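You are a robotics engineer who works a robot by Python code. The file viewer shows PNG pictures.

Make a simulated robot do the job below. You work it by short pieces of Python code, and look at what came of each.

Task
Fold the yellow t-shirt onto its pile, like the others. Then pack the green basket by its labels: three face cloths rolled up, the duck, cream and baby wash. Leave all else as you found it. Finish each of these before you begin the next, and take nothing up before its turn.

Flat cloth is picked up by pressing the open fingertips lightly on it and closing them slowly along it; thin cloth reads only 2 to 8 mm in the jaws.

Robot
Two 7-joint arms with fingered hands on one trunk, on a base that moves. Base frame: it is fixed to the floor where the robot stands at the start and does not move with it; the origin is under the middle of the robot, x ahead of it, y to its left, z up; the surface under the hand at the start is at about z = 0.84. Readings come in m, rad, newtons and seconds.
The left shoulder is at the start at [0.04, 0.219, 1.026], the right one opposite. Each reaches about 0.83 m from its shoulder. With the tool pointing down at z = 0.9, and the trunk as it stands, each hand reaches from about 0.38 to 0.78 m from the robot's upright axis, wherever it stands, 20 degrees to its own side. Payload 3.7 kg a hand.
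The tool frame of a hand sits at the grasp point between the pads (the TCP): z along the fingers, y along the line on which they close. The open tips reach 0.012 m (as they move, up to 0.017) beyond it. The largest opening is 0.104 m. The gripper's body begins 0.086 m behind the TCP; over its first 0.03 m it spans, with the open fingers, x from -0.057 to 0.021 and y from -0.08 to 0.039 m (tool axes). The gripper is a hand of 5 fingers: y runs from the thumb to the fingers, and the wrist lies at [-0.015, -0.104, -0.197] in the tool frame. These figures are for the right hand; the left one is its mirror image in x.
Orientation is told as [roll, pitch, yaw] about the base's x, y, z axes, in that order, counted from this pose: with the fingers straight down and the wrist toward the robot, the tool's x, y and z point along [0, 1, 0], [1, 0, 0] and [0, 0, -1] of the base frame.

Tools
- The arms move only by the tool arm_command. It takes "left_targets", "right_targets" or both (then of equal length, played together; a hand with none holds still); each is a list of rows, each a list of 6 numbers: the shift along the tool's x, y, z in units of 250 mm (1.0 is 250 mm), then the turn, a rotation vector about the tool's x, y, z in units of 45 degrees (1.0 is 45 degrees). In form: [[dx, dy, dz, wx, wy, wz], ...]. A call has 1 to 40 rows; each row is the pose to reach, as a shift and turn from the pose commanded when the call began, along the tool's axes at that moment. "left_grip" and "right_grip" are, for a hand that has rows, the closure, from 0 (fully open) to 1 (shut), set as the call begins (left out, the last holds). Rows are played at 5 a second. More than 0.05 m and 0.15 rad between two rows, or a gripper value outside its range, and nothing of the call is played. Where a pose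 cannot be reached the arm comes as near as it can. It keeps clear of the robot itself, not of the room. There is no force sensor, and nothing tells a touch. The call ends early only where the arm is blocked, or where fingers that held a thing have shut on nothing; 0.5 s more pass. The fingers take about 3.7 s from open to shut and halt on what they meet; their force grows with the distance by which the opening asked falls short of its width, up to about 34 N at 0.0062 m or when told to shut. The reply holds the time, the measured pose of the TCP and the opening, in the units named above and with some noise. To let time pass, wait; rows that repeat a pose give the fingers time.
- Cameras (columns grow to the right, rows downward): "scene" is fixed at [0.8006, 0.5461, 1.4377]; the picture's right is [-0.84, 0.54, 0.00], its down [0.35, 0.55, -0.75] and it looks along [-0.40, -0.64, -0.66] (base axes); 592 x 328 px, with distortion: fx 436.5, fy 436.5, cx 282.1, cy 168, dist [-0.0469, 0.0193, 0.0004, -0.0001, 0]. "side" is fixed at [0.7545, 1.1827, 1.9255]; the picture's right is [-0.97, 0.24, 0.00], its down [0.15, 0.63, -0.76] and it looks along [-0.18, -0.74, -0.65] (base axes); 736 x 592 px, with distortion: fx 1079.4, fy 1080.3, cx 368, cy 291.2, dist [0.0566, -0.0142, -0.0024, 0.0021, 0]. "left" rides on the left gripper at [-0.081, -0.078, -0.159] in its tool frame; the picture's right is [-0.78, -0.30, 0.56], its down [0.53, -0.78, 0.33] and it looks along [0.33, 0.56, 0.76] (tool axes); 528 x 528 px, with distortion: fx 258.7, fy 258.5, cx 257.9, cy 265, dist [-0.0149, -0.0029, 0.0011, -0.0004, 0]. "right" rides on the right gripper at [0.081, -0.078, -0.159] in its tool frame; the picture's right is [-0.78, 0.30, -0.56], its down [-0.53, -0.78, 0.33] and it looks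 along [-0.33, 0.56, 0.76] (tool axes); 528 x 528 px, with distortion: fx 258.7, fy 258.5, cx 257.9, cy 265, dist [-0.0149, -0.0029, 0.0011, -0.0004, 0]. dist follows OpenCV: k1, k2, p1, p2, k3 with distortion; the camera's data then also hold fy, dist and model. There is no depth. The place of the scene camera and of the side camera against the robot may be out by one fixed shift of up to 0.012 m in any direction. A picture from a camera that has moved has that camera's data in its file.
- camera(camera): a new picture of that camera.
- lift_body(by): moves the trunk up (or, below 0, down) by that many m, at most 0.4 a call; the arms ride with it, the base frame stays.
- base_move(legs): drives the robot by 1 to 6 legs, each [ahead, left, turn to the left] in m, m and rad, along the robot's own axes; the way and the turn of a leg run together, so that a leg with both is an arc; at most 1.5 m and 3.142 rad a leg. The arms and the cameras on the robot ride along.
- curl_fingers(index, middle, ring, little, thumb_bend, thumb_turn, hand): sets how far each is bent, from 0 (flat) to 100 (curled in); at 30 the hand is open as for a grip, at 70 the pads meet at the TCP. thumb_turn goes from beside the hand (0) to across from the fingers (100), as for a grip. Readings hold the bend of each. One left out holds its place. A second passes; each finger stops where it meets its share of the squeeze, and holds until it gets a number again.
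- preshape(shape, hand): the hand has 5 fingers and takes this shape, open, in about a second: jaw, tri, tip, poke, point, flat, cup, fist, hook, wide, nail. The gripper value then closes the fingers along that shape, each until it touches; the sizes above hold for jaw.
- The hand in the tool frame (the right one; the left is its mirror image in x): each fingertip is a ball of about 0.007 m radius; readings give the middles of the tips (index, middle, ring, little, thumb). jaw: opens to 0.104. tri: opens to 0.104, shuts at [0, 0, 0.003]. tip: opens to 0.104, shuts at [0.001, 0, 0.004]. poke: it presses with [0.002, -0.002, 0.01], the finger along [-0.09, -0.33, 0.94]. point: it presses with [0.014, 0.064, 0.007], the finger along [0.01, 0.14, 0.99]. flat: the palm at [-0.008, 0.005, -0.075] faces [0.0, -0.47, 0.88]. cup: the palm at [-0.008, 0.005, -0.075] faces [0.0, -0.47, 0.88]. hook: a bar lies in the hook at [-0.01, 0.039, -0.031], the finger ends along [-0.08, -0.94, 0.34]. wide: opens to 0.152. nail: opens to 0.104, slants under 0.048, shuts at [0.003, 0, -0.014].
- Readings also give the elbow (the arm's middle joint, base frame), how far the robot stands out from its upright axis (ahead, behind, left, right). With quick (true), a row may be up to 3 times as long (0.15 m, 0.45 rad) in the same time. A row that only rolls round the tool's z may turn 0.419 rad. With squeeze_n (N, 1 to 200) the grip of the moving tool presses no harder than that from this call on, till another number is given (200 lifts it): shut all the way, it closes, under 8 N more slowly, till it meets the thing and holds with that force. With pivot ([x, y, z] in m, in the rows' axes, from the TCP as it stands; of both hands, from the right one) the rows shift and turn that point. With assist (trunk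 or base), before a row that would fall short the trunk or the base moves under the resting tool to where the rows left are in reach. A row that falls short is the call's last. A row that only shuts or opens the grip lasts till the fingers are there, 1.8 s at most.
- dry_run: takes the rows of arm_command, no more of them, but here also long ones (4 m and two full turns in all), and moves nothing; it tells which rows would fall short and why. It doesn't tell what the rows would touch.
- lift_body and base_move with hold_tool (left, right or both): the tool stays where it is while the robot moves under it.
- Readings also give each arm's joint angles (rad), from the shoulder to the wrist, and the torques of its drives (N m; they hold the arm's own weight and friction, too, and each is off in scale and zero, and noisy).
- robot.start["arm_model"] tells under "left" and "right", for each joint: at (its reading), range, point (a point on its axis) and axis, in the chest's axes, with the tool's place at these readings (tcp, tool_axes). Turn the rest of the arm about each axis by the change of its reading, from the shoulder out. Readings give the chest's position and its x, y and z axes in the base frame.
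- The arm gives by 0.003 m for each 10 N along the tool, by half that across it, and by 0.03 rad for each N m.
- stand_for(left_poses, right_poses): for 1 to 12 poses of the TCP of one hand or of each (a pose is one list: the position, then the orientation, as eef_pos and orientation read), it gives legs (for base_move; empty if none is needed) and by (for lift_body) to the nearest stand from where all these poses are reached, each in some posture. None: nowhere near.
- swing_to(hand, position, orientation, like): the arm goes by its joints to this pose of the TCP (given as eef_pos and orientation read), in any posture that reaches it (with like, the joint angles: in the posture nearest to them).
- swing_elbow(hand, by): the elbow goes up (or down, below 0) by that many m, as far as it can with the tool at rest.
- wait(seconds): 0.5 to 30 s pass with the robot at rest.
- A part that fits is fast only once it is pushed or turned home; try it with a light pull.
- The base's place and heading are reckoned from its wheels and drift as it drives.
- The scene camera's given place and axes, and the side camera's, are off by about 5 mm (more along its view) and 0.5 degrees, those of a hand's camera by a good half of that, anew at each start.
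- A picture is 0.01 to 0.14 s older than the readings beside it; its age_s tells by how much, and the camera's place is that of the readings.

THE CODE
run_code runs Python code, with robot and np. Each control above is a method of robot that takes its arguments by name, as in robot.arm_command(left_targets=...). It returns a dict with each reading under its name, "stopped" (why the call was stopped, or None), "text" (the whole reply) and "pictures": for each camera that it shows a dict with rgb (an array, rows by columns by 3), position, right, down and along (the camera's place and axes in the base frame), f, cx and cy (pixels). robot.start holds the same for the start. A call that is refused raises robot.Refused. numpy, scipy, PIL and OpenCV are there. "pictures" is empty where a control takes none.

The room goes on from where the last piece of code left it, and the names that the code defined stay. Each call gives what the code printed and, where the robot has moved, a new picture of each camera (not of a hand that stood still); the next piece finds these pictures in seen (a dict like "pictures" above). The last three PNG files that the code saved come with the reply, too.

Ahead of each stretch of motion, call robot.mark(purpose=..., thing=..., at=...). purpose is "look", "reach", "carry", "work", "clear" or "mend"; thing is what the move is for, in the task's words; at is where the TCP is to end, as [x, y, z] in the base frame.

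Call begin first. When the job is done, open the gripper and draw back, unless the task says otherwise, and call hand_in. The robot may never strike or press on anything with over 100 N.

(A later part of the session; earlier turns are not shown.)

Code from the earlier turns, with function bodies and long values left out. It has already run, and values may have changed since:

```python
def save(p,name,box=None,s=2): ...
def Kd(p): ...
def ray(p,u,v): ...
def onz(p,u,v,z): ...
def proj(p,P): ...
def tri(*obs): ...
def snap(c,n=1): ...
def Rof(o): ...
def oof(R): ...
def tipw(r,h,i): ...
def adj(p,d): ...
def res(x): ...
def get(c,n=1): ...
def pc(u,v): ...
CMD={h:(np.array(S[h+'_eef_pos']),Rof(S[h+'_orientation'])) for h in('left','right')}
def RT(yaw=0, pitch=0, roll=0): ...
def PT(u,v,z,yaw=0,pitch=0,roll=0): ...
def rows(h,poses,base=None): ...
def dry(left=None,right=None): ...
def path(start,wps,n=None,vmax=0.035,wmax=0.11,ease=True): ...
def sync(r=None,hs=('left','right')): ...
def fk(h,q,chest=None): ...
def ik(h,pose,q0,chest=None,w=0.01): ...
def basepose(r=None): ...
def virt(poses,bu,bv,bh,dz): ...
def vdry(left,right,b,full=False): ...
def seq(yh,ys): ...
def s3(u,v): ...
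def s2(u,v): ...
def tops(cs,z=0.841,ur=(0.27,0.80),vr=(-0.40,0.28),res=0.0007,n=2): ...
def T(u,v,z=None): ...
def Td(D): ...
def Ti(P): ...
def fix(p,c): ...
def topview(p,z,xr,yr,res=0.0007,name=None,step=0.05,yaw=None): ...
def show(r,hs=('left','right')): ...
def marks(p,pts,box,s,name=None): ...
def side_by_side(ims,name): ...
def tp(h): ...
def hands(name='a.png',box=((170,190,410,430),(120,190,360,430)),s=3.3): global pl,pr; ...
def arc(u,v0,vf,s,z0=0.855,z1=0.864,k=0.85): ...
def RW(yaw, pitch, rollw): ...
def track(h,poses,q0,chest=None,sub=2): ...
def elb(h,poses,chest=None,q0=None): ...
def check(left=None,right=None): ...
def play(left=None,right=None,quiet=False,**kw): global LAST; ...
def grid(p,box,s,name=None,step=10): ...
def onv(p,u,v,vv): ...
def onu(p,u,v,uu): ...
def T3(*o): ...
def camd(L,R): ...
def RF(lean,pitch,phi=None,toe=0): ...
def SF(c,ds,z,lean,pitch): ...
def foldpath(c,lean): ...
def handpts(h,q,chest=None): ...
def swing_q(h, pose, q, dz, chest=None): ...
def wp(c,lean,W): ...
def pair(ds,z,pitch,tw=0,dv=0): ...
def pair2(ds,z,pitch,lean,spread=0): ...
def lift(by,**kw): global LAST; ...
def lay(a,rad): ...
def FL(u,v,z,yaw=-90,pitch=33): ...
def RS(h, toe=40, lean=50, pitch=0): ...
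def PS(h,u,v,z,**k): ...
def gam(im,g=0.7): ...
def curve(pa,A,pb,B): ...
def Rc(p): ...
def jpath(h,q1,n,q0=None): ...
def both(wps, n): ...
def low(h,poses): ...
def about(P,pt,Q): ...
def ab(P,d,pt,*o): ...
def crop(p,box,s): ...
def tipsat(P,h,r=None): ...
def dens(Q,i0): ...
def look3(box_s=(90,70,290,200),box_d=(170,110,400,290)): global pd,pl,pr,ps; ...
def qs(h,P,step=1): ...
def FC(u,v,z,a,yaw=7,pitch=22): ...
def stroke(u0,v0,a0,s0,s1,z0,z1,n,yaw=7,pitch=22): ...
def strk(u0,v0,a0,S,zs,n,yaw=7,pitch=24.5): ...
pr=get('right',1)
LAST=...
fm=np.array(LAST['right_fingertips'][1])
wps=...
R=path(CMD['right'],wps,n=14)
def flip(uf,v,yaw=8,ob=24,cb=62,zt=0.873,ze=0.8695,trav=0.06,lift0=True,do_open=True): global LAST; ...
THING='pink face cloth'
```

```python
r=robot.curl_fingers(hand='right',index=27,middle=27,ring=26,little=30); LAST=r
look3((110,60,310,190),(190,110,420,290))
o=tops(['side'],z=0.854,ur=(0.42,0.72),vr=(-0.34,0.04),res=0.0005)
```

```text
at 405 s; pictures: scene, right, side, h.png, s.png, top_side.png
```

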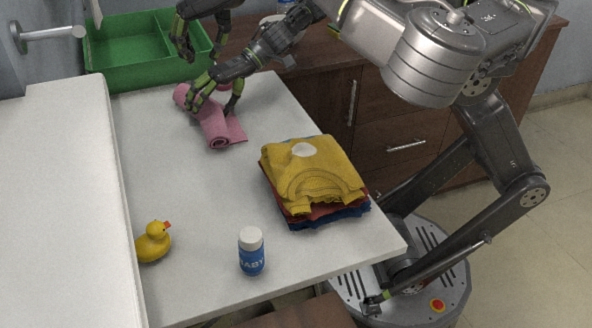

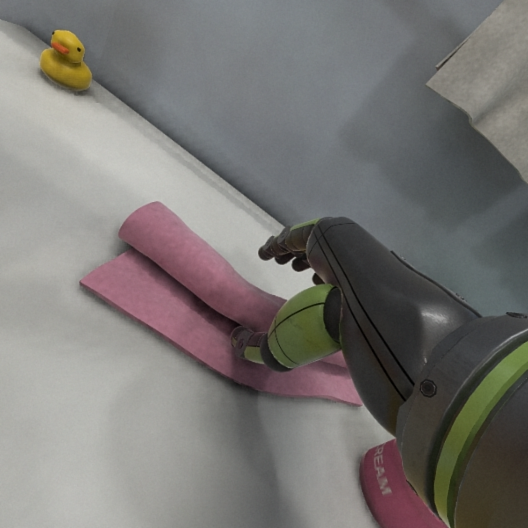

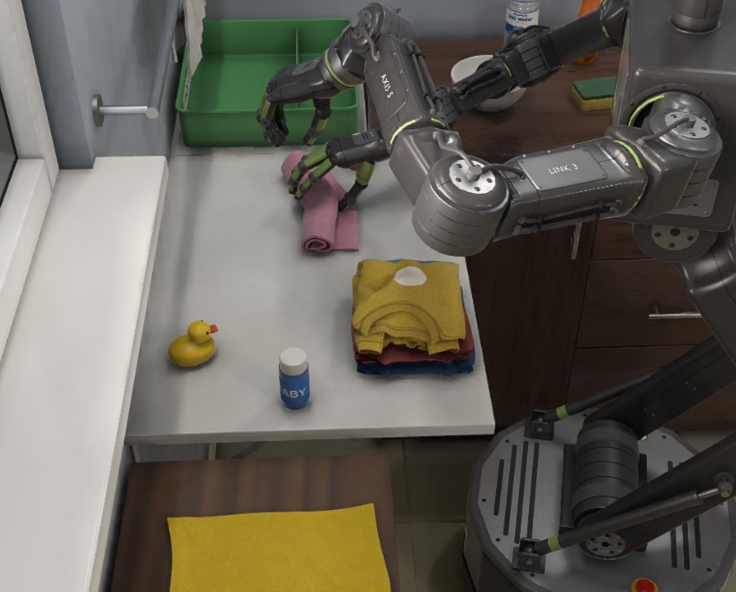

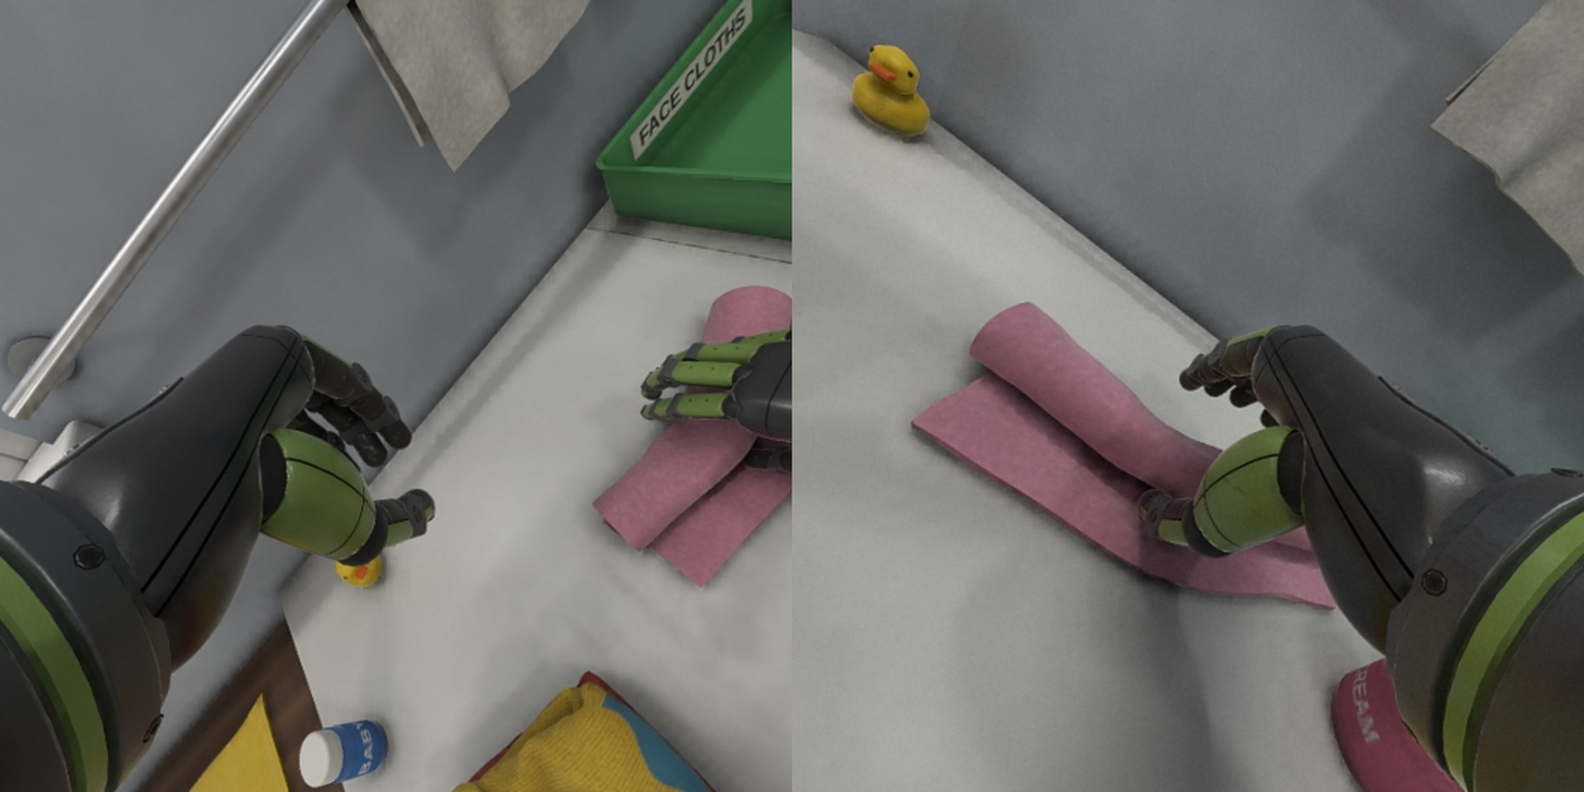

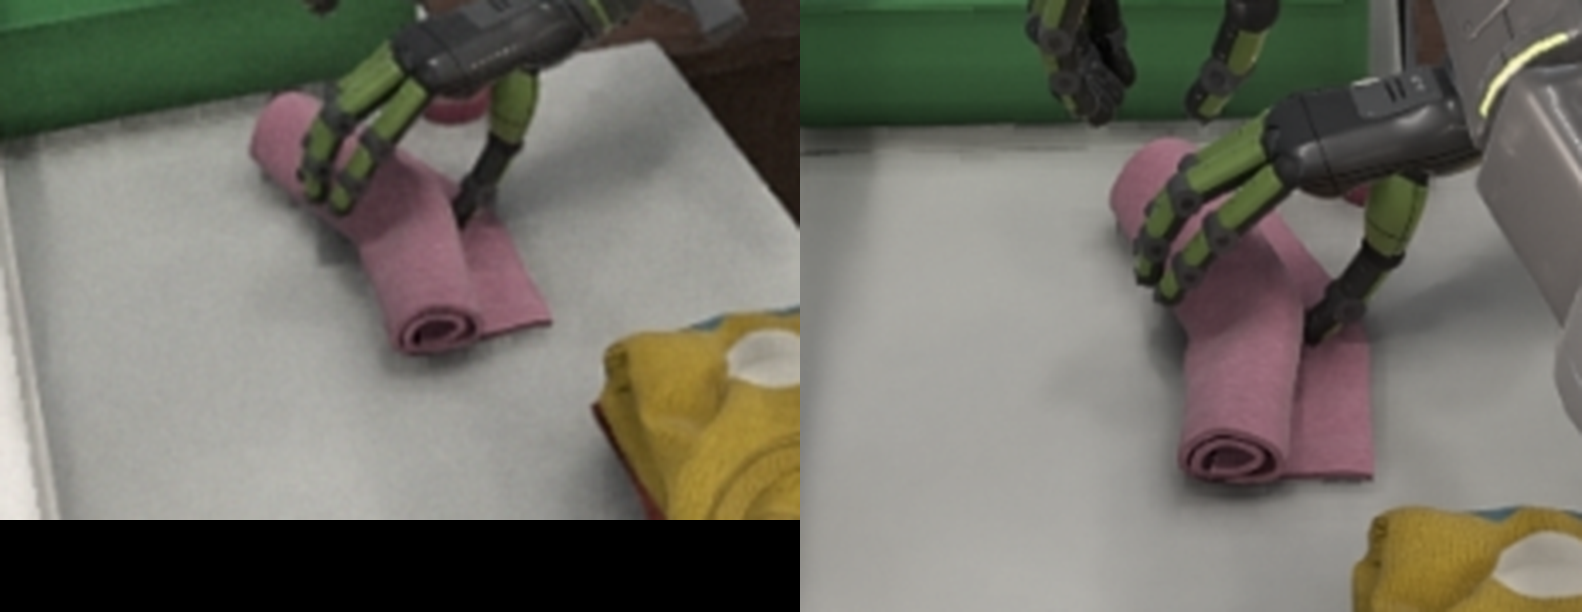

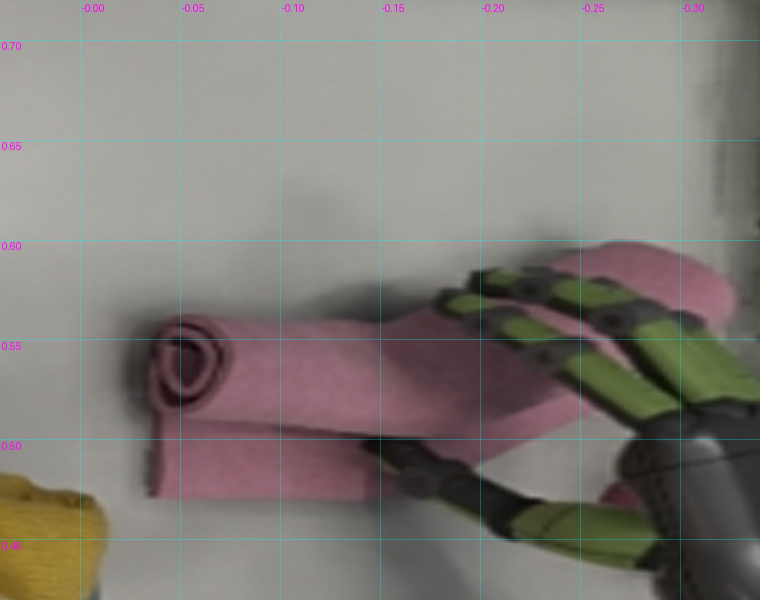

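```python
r=flip(0.505,-0.172,yaw=13,cb=56,zt=0.879,ze=0.874,trav=0.062,lift0=False,do_open=False)
look3((110,60,310,190),(190,110,420,290))
o=tops(['side'],z=0.854,ur=(0.40,0.70),vr=(-0.36,0.02),res=0.0005)
```

```text
squeezed 0.0389 [49.0, 56.0, 56.0, 53.0, 61.0, 100.0]
thumb z [np.float64(0.8549), np.float64(0.8554), np.float64(0.8557), np.float64(0.856), np.float64(0.8562), np.float64(0.8565), np.float64(0.8568), np.float64(0.8569), np.float64(0.8566), np.float64(0.8561), np.float64(0.8559), np.float64(0.856), np.float64(0.8558)]
right T [ 0.4569 -0.1817  0.8676] err [-0.0003 -0.0009  0.0003] ang [ 0.  -0.3 -0.1] w 0.0326 elbow [ 0.0846 -0.4622  0.9879] 
   q [0.621, 0.792, -1.072, 2.079, 0.138, -0.78, 0.963] tau [9.63, 3.68, 4.56, 4.13, -0.4, 0.68, 0.06] 
   idx [0.0057, 0.0277, 0.004] [ 0.4814 -0.17    0.8766] th [-0.0004, -0.0208, 0.0026] [ 0.4399 -0.1858  0.8561] [55.0, 56.0, 56.0, 56.0, 60.0, 100.0]
at 412 s; pictures: scene, right, side, h.png, s.png, top_side.png
```

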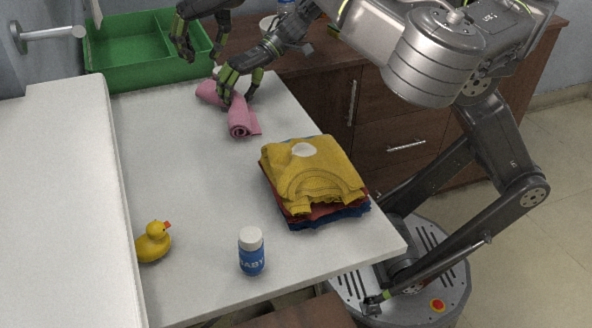

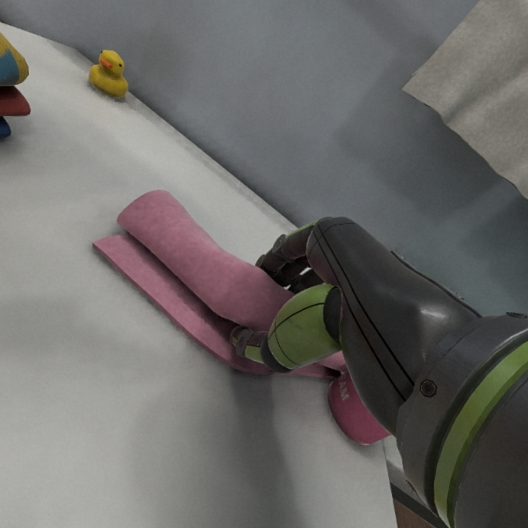

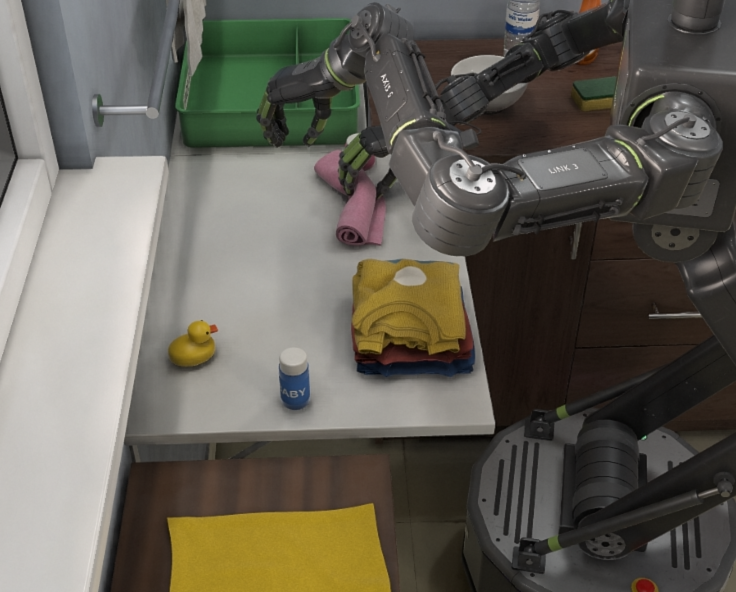

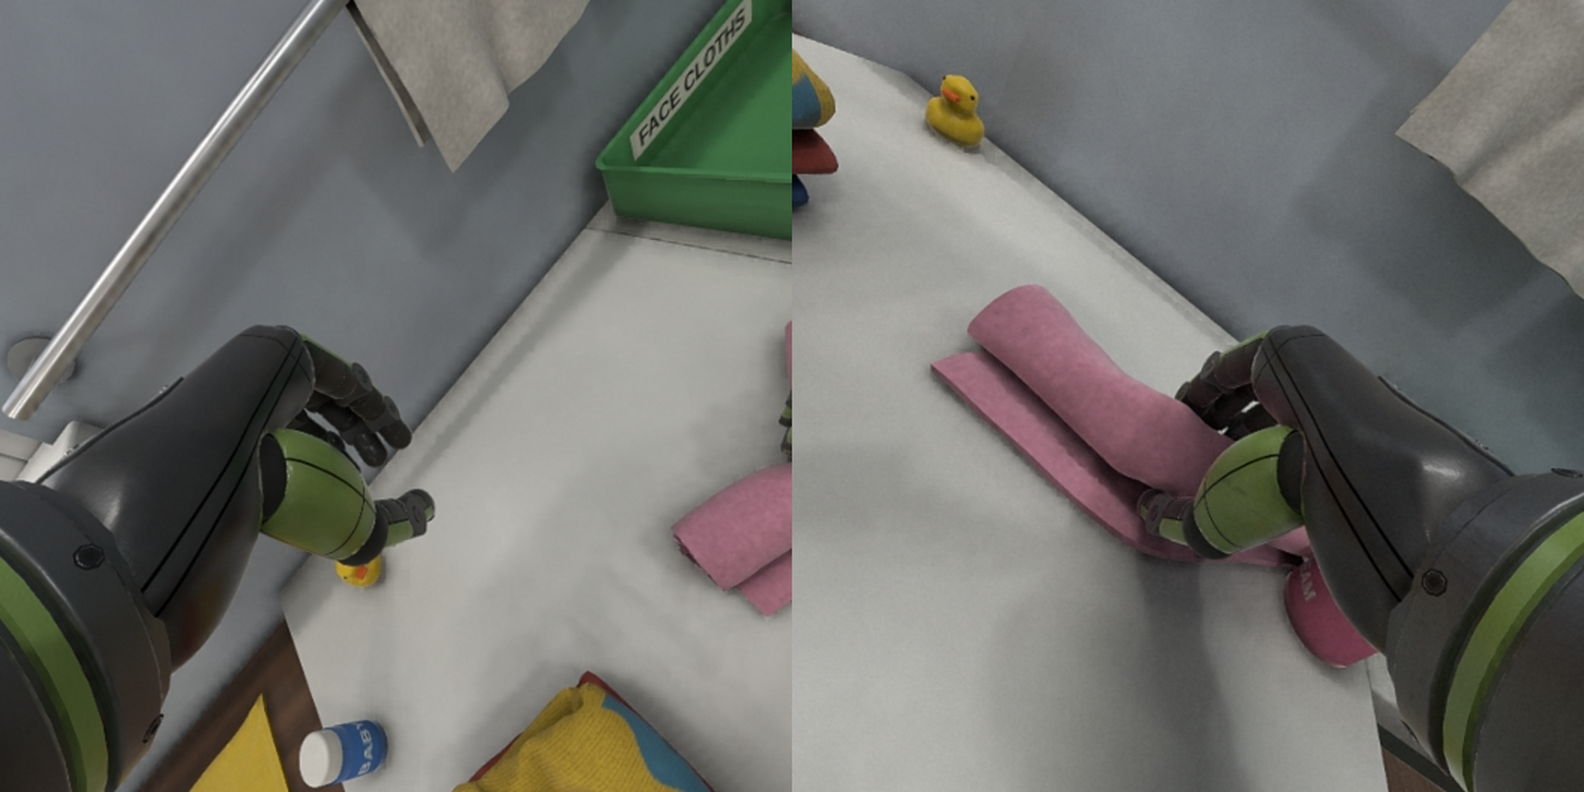

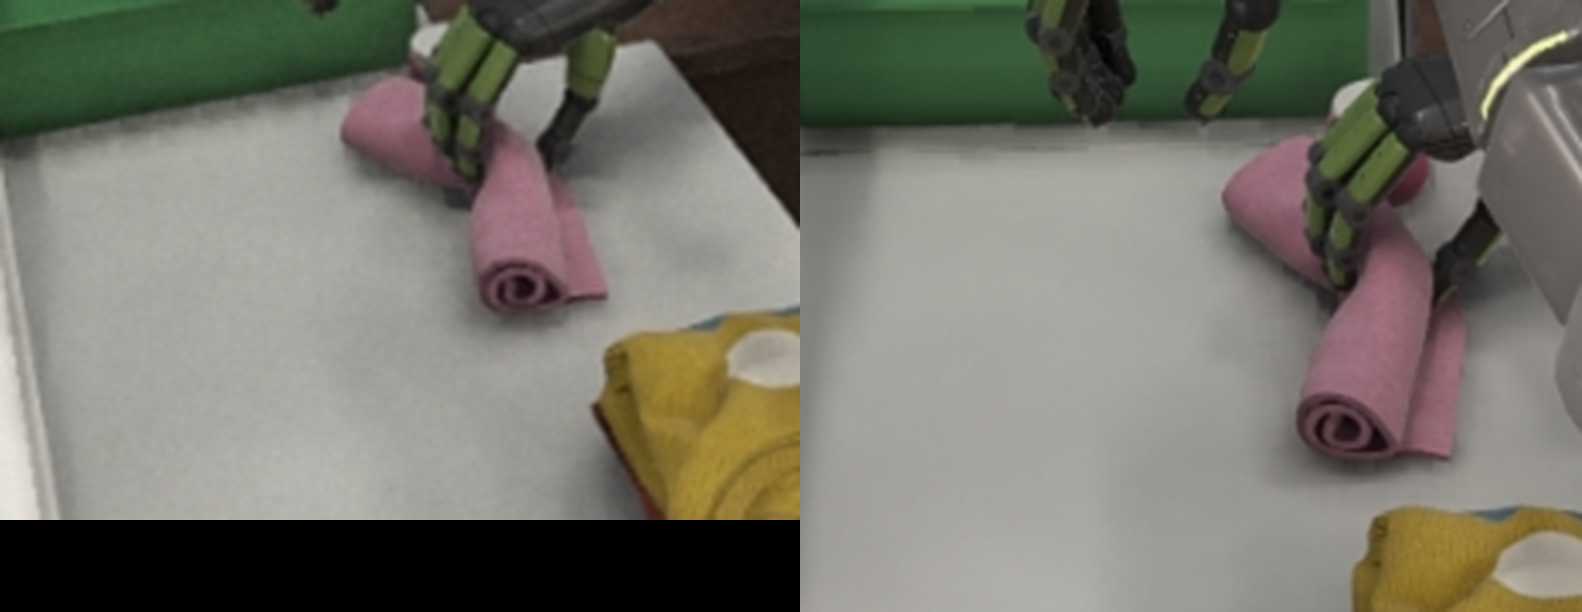

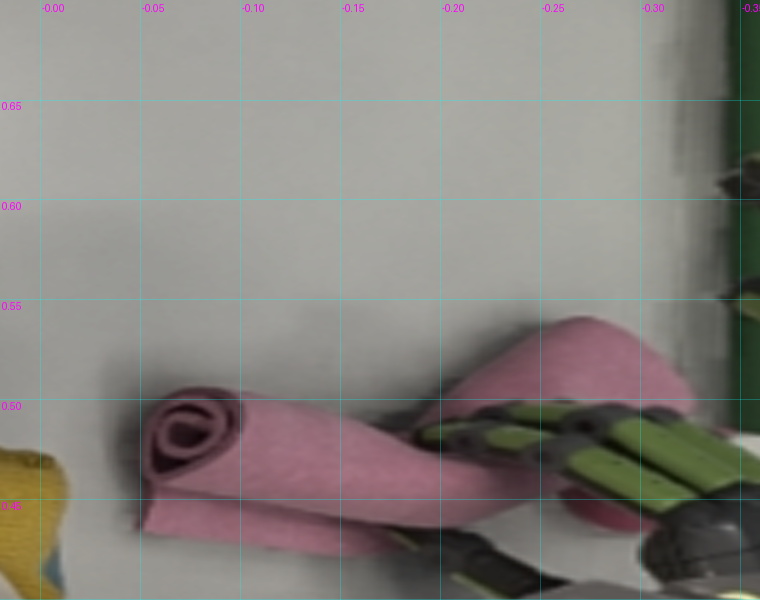

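```python
P,Q=CMD['right']; print(Ti(P))
R=path(CMD['right'],[PT(0.49,-0.175,0.874,11,31,4),PT(0.54,-0.16,0.877,8,36,4),PT(0.59,-0.15,0.874,5,38,4)],n=11)
for q in R[::2]: print(tipsat(q,'right')[[0,1,2,4]].round(3).tolist())
qs('right',R,3)
if check(None,R):
    robot.mark(purpose='mend',thing='pink face cloth',at=list(map(float,R[-1][0])))
    r=play(None,R)
    look3((110,60,310,190),(190,110,420,290))
    o=tops(['side'],z=0.856,ur=(0.40,0.70),vr=(-0.36,0.02),res=0.0005)
```

```text
[ 0.4572 -0.1808  0.8673]
[[0.491, -0.168, 0.879], [0.493, -0.184, 0.877], [0.497, -0.201, 0.88], [0.45, -0.183, 0.858]]
[[0.513, -0.164, 0.885], [0.515, -0.181, 0.883], [0.518, -0.198, 0.885], [0.473, -0.178, 0.861]]
[[0.54, -0.157, 0.888], [0.541, -0.174, 0.886], [0.544, -0.191, 0.889], [0.5, -0.17, 0.862]]
[[0.568, -0.15, 0.89], [0.569, -0.166, 0.888], [0.571, -0.184, 0.891], [0.529, -0.161, 0.863]]
[[0.593, -0.146, 0.89], [0.593, -0.162, 0.887], [0.595, -0.179, 0.89], [0.554, -0.156, 0.861]]
[[0.613, -0.142, 0.888], [0.614, -0.158, 0.886], [0.615, -0.176, 0.888], [0.575, -0.152, 0.859]]
[ 0.63  0.76 -1.07  2.05  0.12 -0.77  0.97] [ 0.09 -0.46  0.98] 0.0
[ 0.61  0.66 -1.03  1.94 -0.   -0.73  1.  ] [ 0.11 -0.44  0.97] 0.0
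[ 0.62  0.53 -1.    1.8  -0.12 -0.7   1.03] [ 0.13 -0.4   0.95] 0.0
[ 0.65  0.42 -0.99  1.65 -0.18 -0.67  1.04] [ 0.15 -0.38  0.94] 0.0
right elbow lowest [ 0.1549 -0.3701  0.9435] last [ 0.1549 -0.3701  0.9435] v range -0.4577 -0.3701 wrist last [ 0.3904 -0.1962  0.9638] maxerr 0.0000 q [ 0.66  0.39 -0.98  1.61 -0.2  -0.65  1.05]
every row is in reach
right T [ 0.5903 -0.1504  0.8752] err [ 0.0003 -0.0004  0.0012] ang [-0.4 -0.2  0. ] w 0.0326 elbow [ 0.1549 -0.3725  0.9469] 
   q [0.667, 0.407, -0.991, 1.623, -0.206, -0.66, 1.061] tau [12.2, 0.93, 4.04, 4.81, -0.66, 0.6, 0.07] 
   idx [0.0057, 0.0277, 0.004] [ 0.6137 -0.1423  0.8895] th [-0.0004, -0.0208, 0.0026] [ 0.5757 -0.1521  0.8603] [55.0, 56.0, 56.0, 56.0, 60.0, 100.0]
at 418 s; pictures: scene, right, side, h.png, s.png, top_side.png
```

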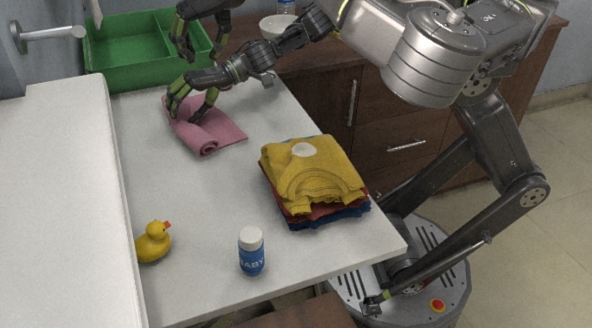

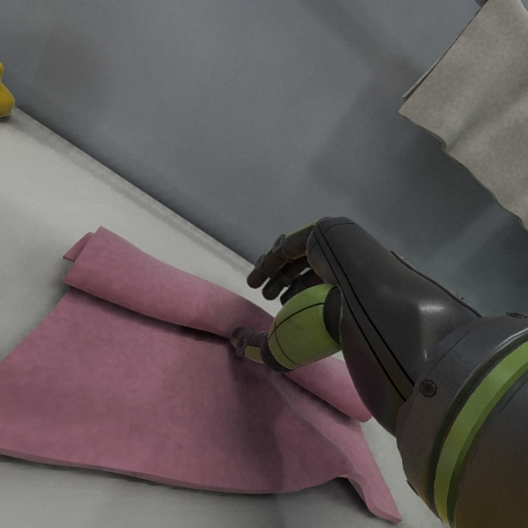

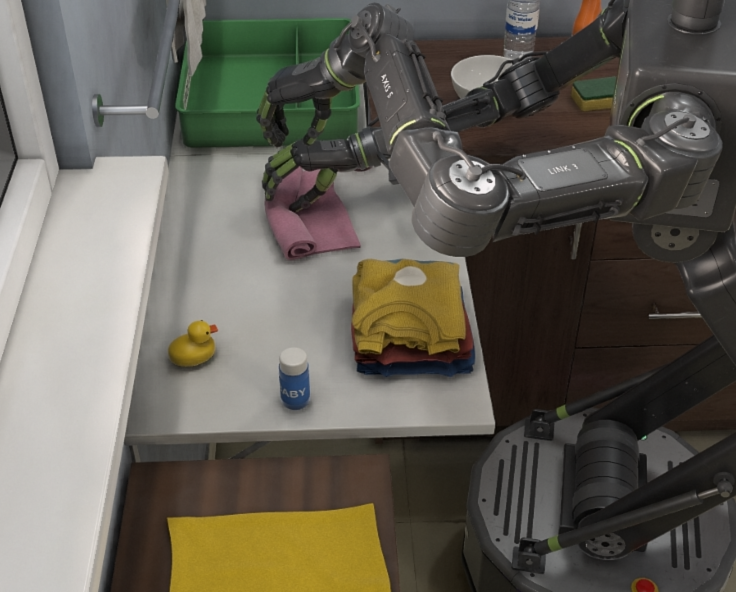

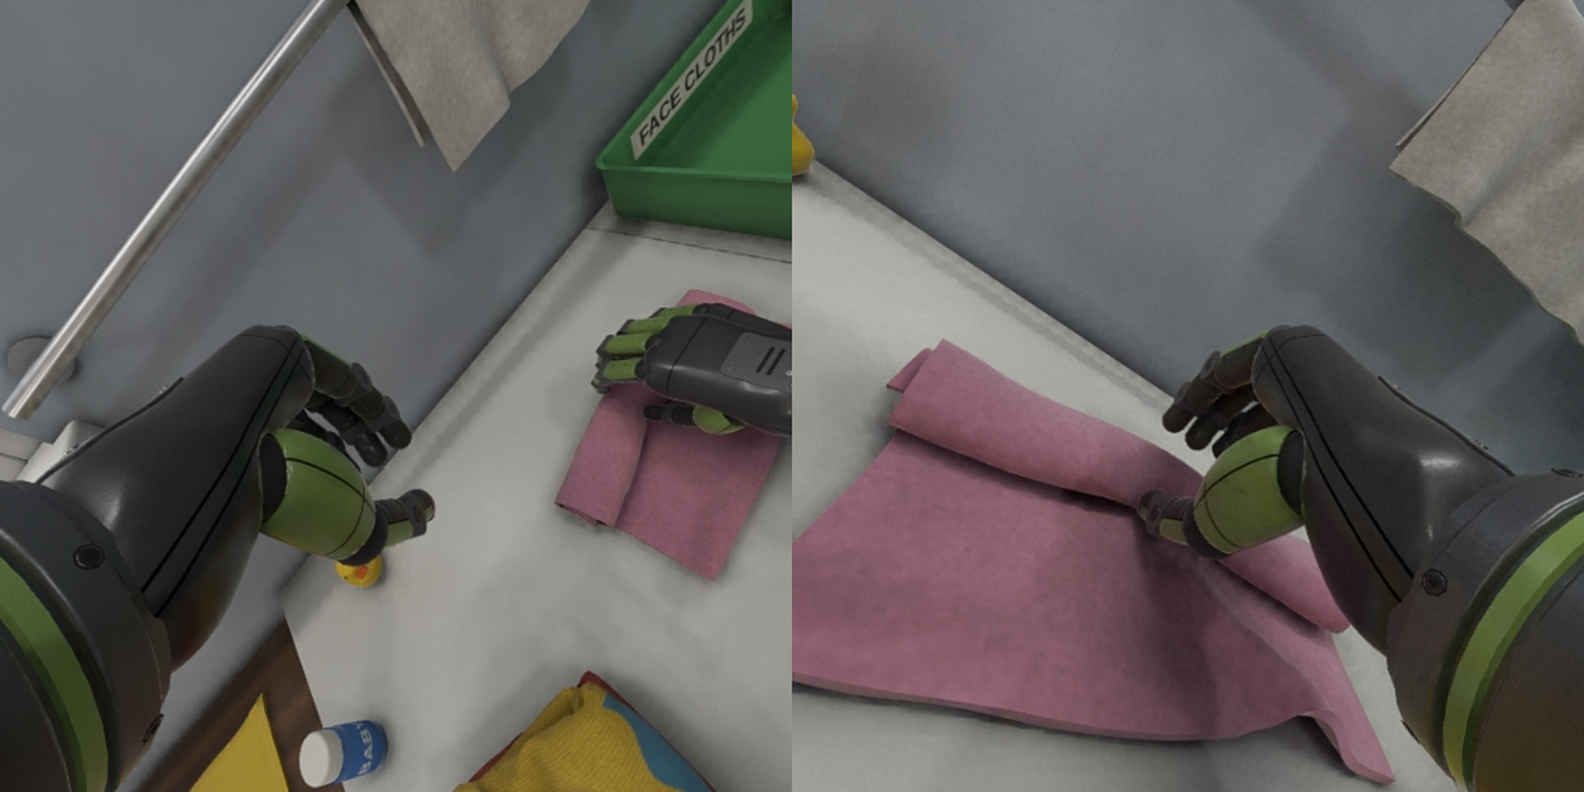

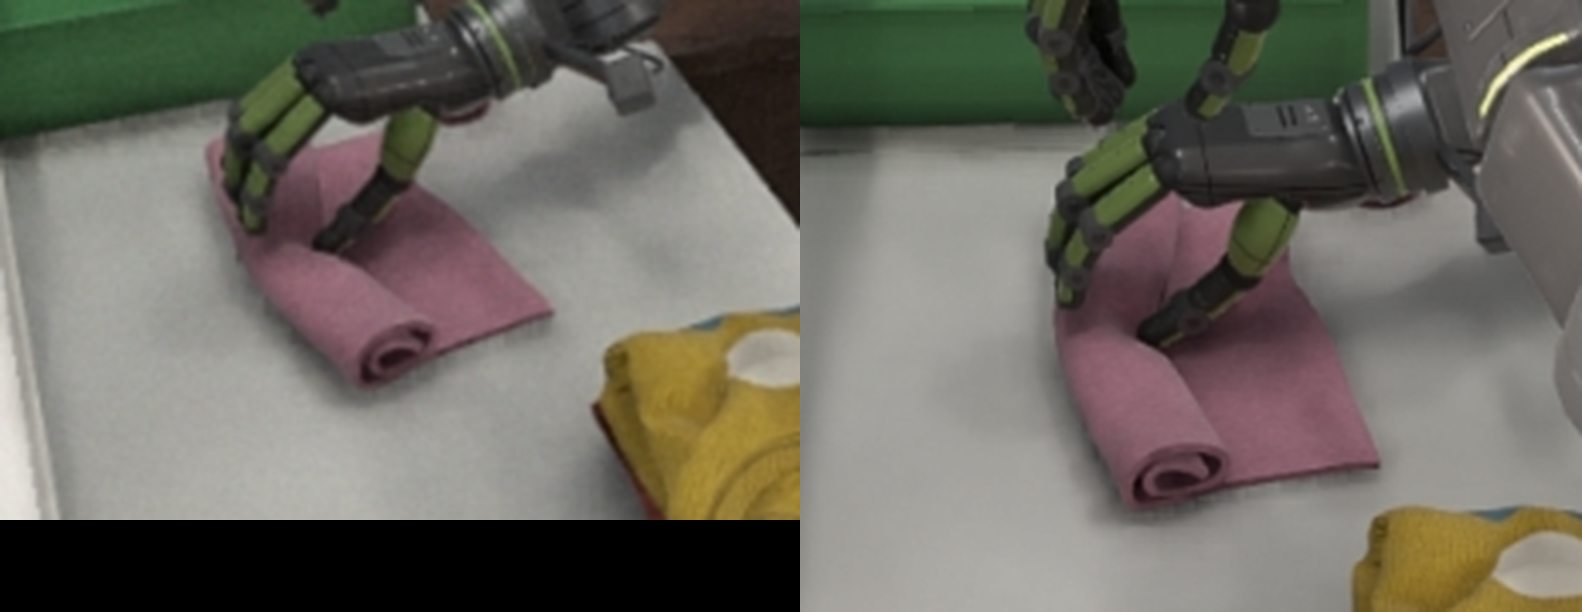

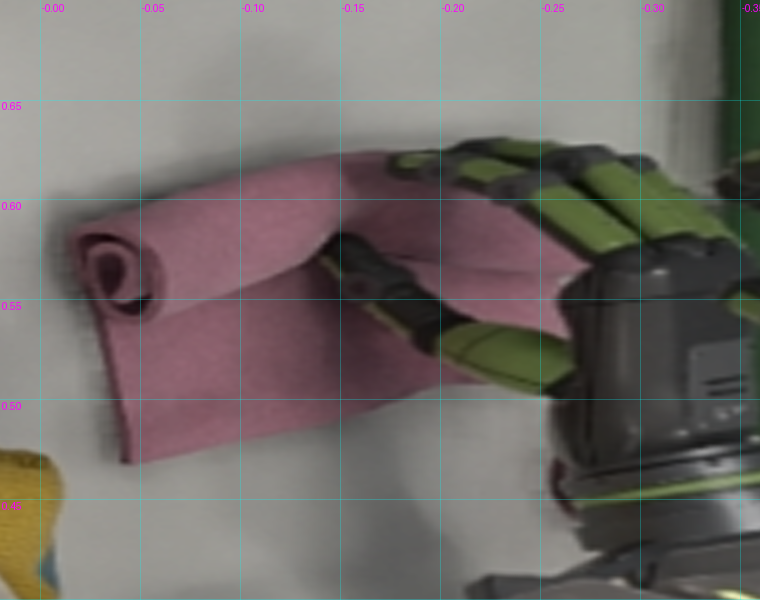

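```python
def flip2(uf,v,yaw=8,ob=24,cb=58,arc=((0.002,0.868,16),(0.010,0.882,27),(0.024,0.886,30),(0.045,0.881,27),(0.066,0.875,21)),lift0=0.0,do_open=True,n=15,stop=None):
    global LAST
    th=np.array(LAST['right_fingertips'][4]); c,s=np.cos(np.radians(yaw)),np.sin(np.radians(yaw))
    robot.mark(purpose='work',thing=THING,at=list(map(float,T(uf-0.03,v,0.87))))
    if lift0:
        P,Q=CMD['right']; play(None,path(CMD['right'],[(P+[0,0,lift0],Q)],n=2),quiet=True)
    if do_open: LAST=robot.curl_fingers(hand='right',index=ob,middle=ob,ring=ob-1,little=max(30,ob))
    R=path(CMD['right'],[about(T(uf-0.012,v,0.861),th,RT(yaw,9,6)),about(T(uf-0.008,v,0.8545),th,RT(yaw,0,7))],wmax=0.125)
    r=play(None,R,quiet=True)
    if r.get('stopped'): return r
    LAST=robot.curl_fingers(hand='right',index=cb-1,middle=cb,ring=cb,little=cb)
    print('squeezed',LAST['right_width'],LAST['right_bend'],'elbow',Ti(LAST['right_elbow']))
    fm=np.array([-0.0108,0.007+(70-cb)*0.0013,0.004]); F=Ti(CMD['right'][0]+CMD['right'][1]@fm)
    R=path(CMD['right'],[about(T(F[0]-d*c,F[1]-d*s,z),fm,RT(yaw,p,5)) for d,z,p in arc],n=n)
    print('thumb z',[float(round(tipsat(q,'right')[4,2],4)) for q in R]); elb('right',R)
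    return play(None,R)
r=flip2(0.578,-0.150,yaw=6,ob=38,cb=58)
look3((110,60,310,190),(190,110,420,290))
o=tops(['side'],z=0.856,ur=(0.40,0.70),vr=(-0.36,0.02),res=0.0005)
```

```text
squeezed 0.0314 [56.0, 57.0, 57.0, 53.0, 61.0, 100.0] elbow [ 0.2427 -0.3577  1.0361]
thumb z [0.8547, 0.855, 0.8554, 0.8561, 0.8569, 0.8579, 0.8592, 0.861, 0.8629, 0.8649, 0.8663, 0.864, 0.8627, 0.8619, 0.8616]
right elbow lowest [ 0.1655 -0.3985  0.9726] last [ 0.1606 -0.4153  0.9841] v range -0.4153 -0.3609 wrist last [ 0.3615 -0.2039  1.0162] maxerr 0.0000 q [ 0.8   0.55 -1.11  1.84  0.24 -0.96  0.96]
right T [ 0.5247 -0.1548  0.8725] err [-0.0001 -0.0002  0.001 ] ang [-0.4 -0.5 -0.3] w 0.0314 elbow [ 0.1568 -0.4141  0.9821] 
   q [0.784, 0.546, -1.098, 1.848, 0.216, -0.965, 0.955] tau [12.66, 1.76, 5.37, 3.52, -0.55, 0.79, 0.0] 
   idx [0.0053, 0.0251, 0.0039] [ 0.5486 -0.1467  0.8785] th [-0.0004, -0.0208, 0.0026] [ 0.5064 -0.1568  0.8624] [56.0, 57.0, 57.0, 57.0, 60.0, 100.0]
at 427 s; pictures: scene, right, side, h.png, s.png, top_side.png
```

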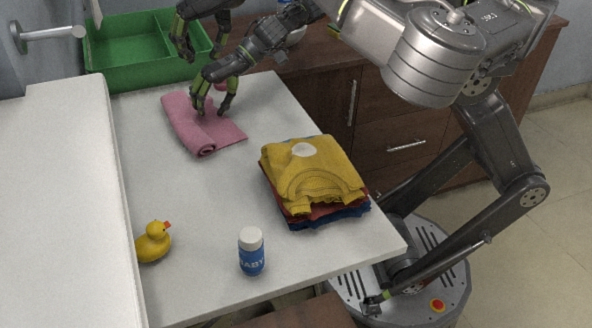

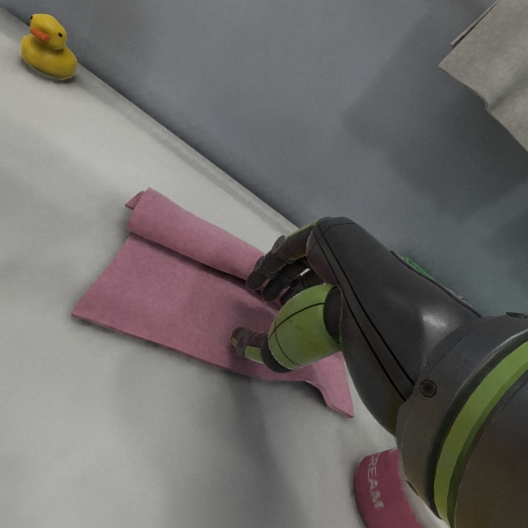

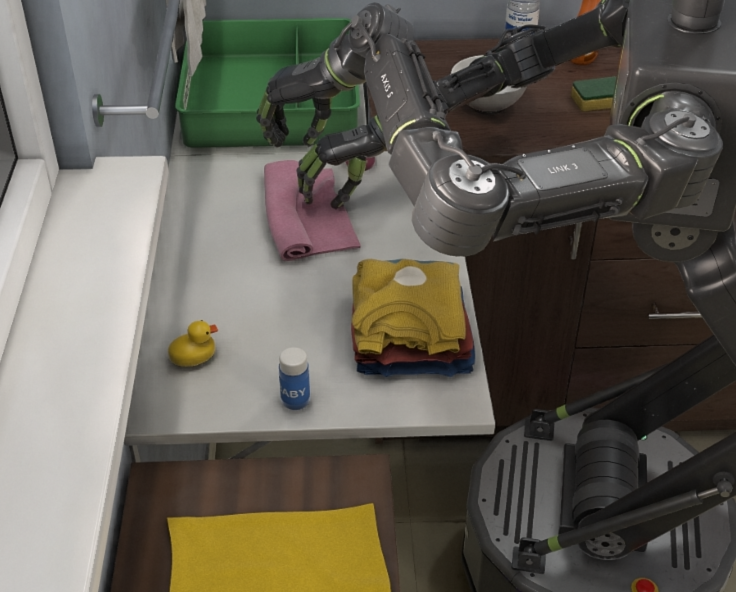

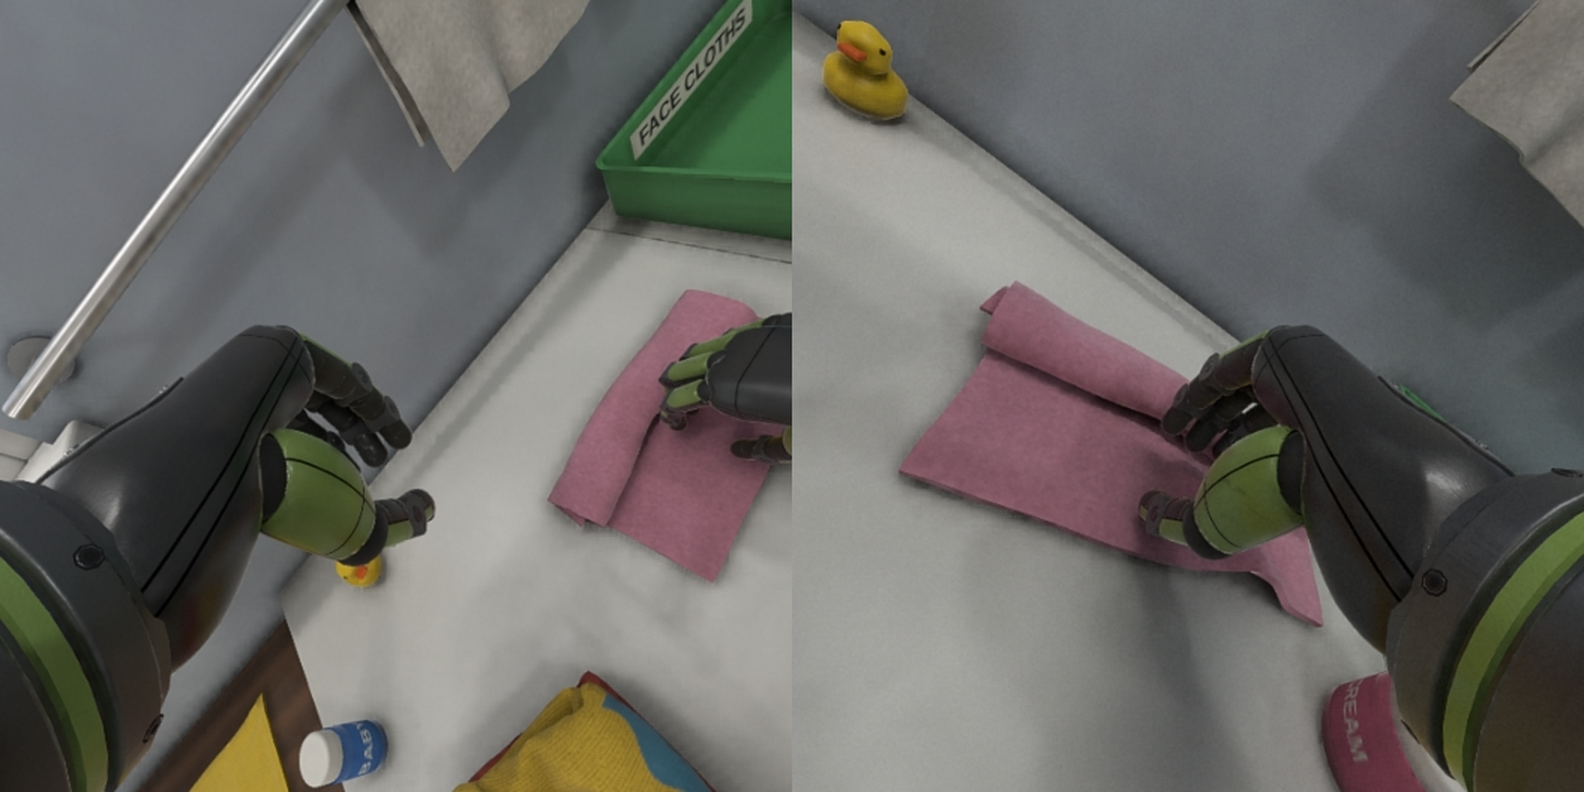

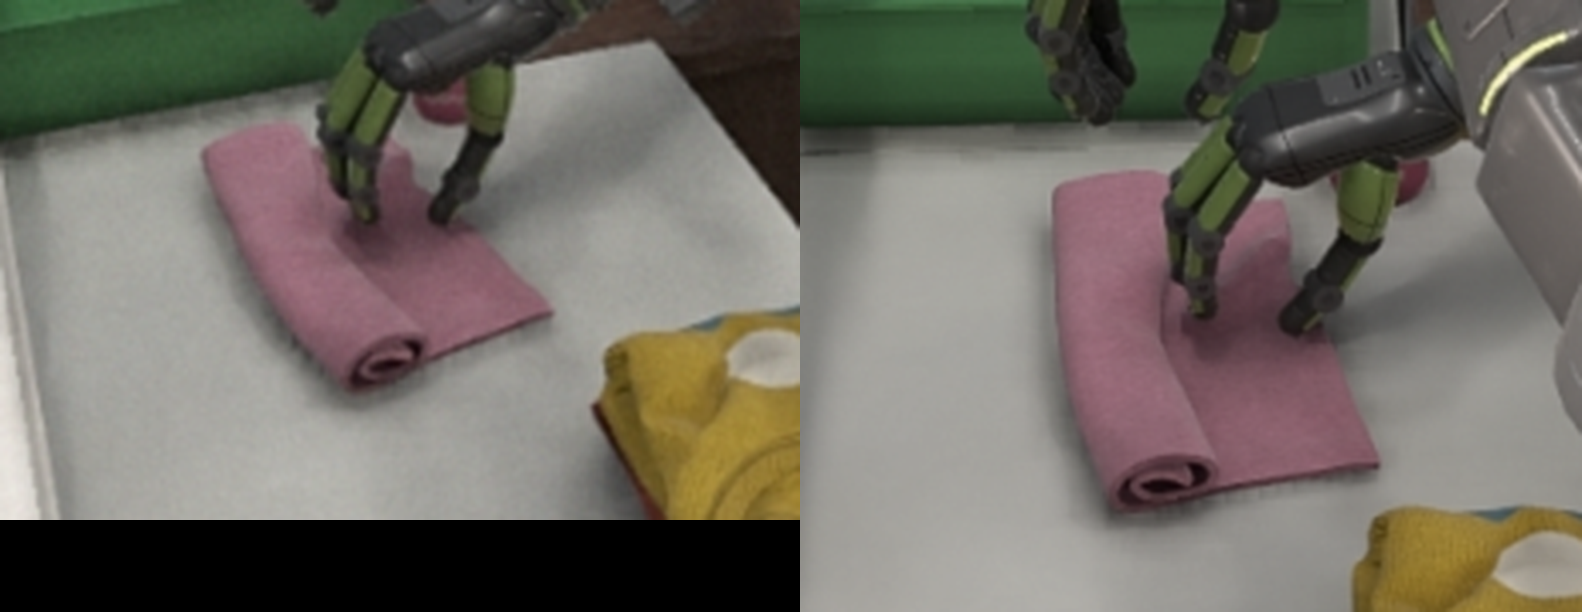

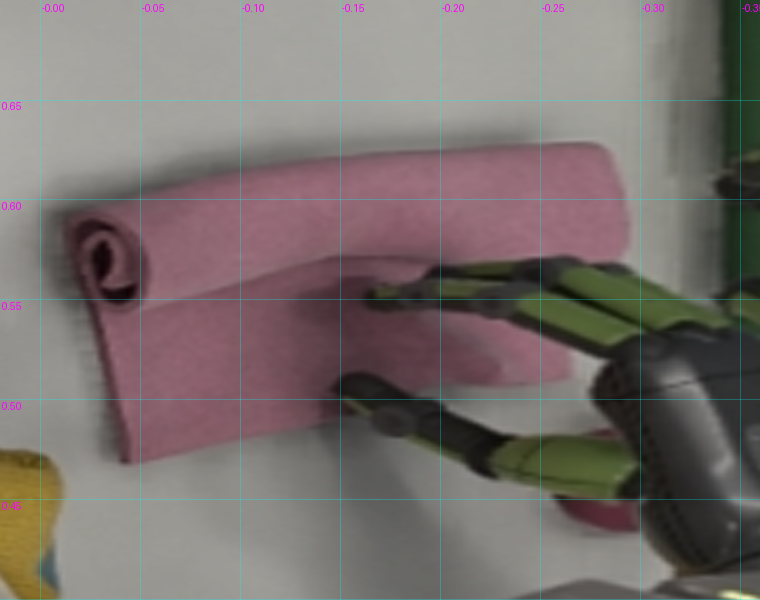

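```python
r=robot.curl_fingers(hand='right',index=33,middle=33,ring=32,little=33); LAST=r
th=np.array(LAST['right_fingertips'][4])
R=path(CMD['right'],[about(T(0.535,-0.153,0.866),th,RT(7,17,5)),about(T(0.556,-0.151,0.862),th,RT(7,8,6)),about(T(0.562,-0.150,0.8545),th,RT(7,0,7))],n=8)
for q in R: print(tipsat(q,'right')[[1,4]].round(3).tolist())
robot.mark(purpose='work',thing=THING,at=list(map(float,T(0.56,-0.15,0.87))))
r=play(None,R,quiet=True)
LAST=robot.curl_fingers(hand='right',index=62,middle=63,ring=63,little=63); print(LAST['right_width'],LAST['right_bend'])
fm=np.array([-0.0108,0.007+7*0.0013,0.004]); F=Ti(CMD['right'][0]+CMD['right'][1]@fm); print(F)
c,s=np.cos(np.radians(7)),np.sin(np.radians(7))
R=path(CMD['right'],[about(T(F[0]-d*c,F[1]-d*s,z),fm,RT(7,p,5)) for d,z,p in ((0.003,0.865,17),(0.014,0.877,35))],n=8)
print([float(round(tipsat(q,'right')[4,2],4)) for q in R]); elb('right',R)
r=play(None,R)
look3((110,60,310,190),(190,110,420,290))
```

```text
[[0.593, -0.157, 0.887], [0.521, -0.155, 0.864]]
[[0.607, -0.155, 0.886], [0.533, -0.153, 0.866]]
[[0.617, -0.154, 0.882], [0.543, -0.152, 0.866]]
[[0.626, -0.153, 0.876], [0.551, -0.152, 0.864]]
[[0.632, -0.152, 0.869], [0.556, -0.151, 0.862]]
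[[0.635, -0.152, 0.863], [0.559, -0.15, 0.86]]
[[0.638, -0.151, 0.857], [0.561, -0.15, 0.857]]
[[0.638, -0.151, 0.852], [0.562, -0.15, 0.854]]
0.0344 [51.0, 62.0, 63.0, 60.0, 60.0, 100.0]
[ 0.5999 -0.1556  0.8518]
[0.855, 0.8555, 0.856, 0.8564, 0.8569, 0.8572, 0.8575, 0.8577]
right elbow lowest [ 0.1509 -0.3915  0.9554] last [ 0.1509 -0.3915  0.9554] v range -0.3938 -0.3692 wrist last [ 0.3767 -0.2048  0.9717] maxerr 0.0000 q [ 0.69  0.47 -1.04  1.69 -0.09 -0.68  1.04]
right T [ 0.569  -0.1493  0.8729] err [ 0.0002 -0.0004  0.0011] ang [-0.2 -0.2  0.1] w 0.0244 elbow [ 0.1484 -0.3922  0.956 ] 
   q [0.686, 0.476, -1.033, 1.7, -0.087, -0.677, 1.033] tau [12.0, 1.72, 4.92, 4.77, -0.5, 0.88, 0.08] 
   idx [0.0064, 0.0179, 0.0033] [ 0.5843 -0.1407  0.881 ] th [-0.0004, -0.0208, 0.0026] [ 0.5537 -0.1515  0.8588] [62.0, 62.0, 63.0, 63.0, 61.0, 100.0]
at 434 s; pictures: scene, right, side, h.png, s.png
```

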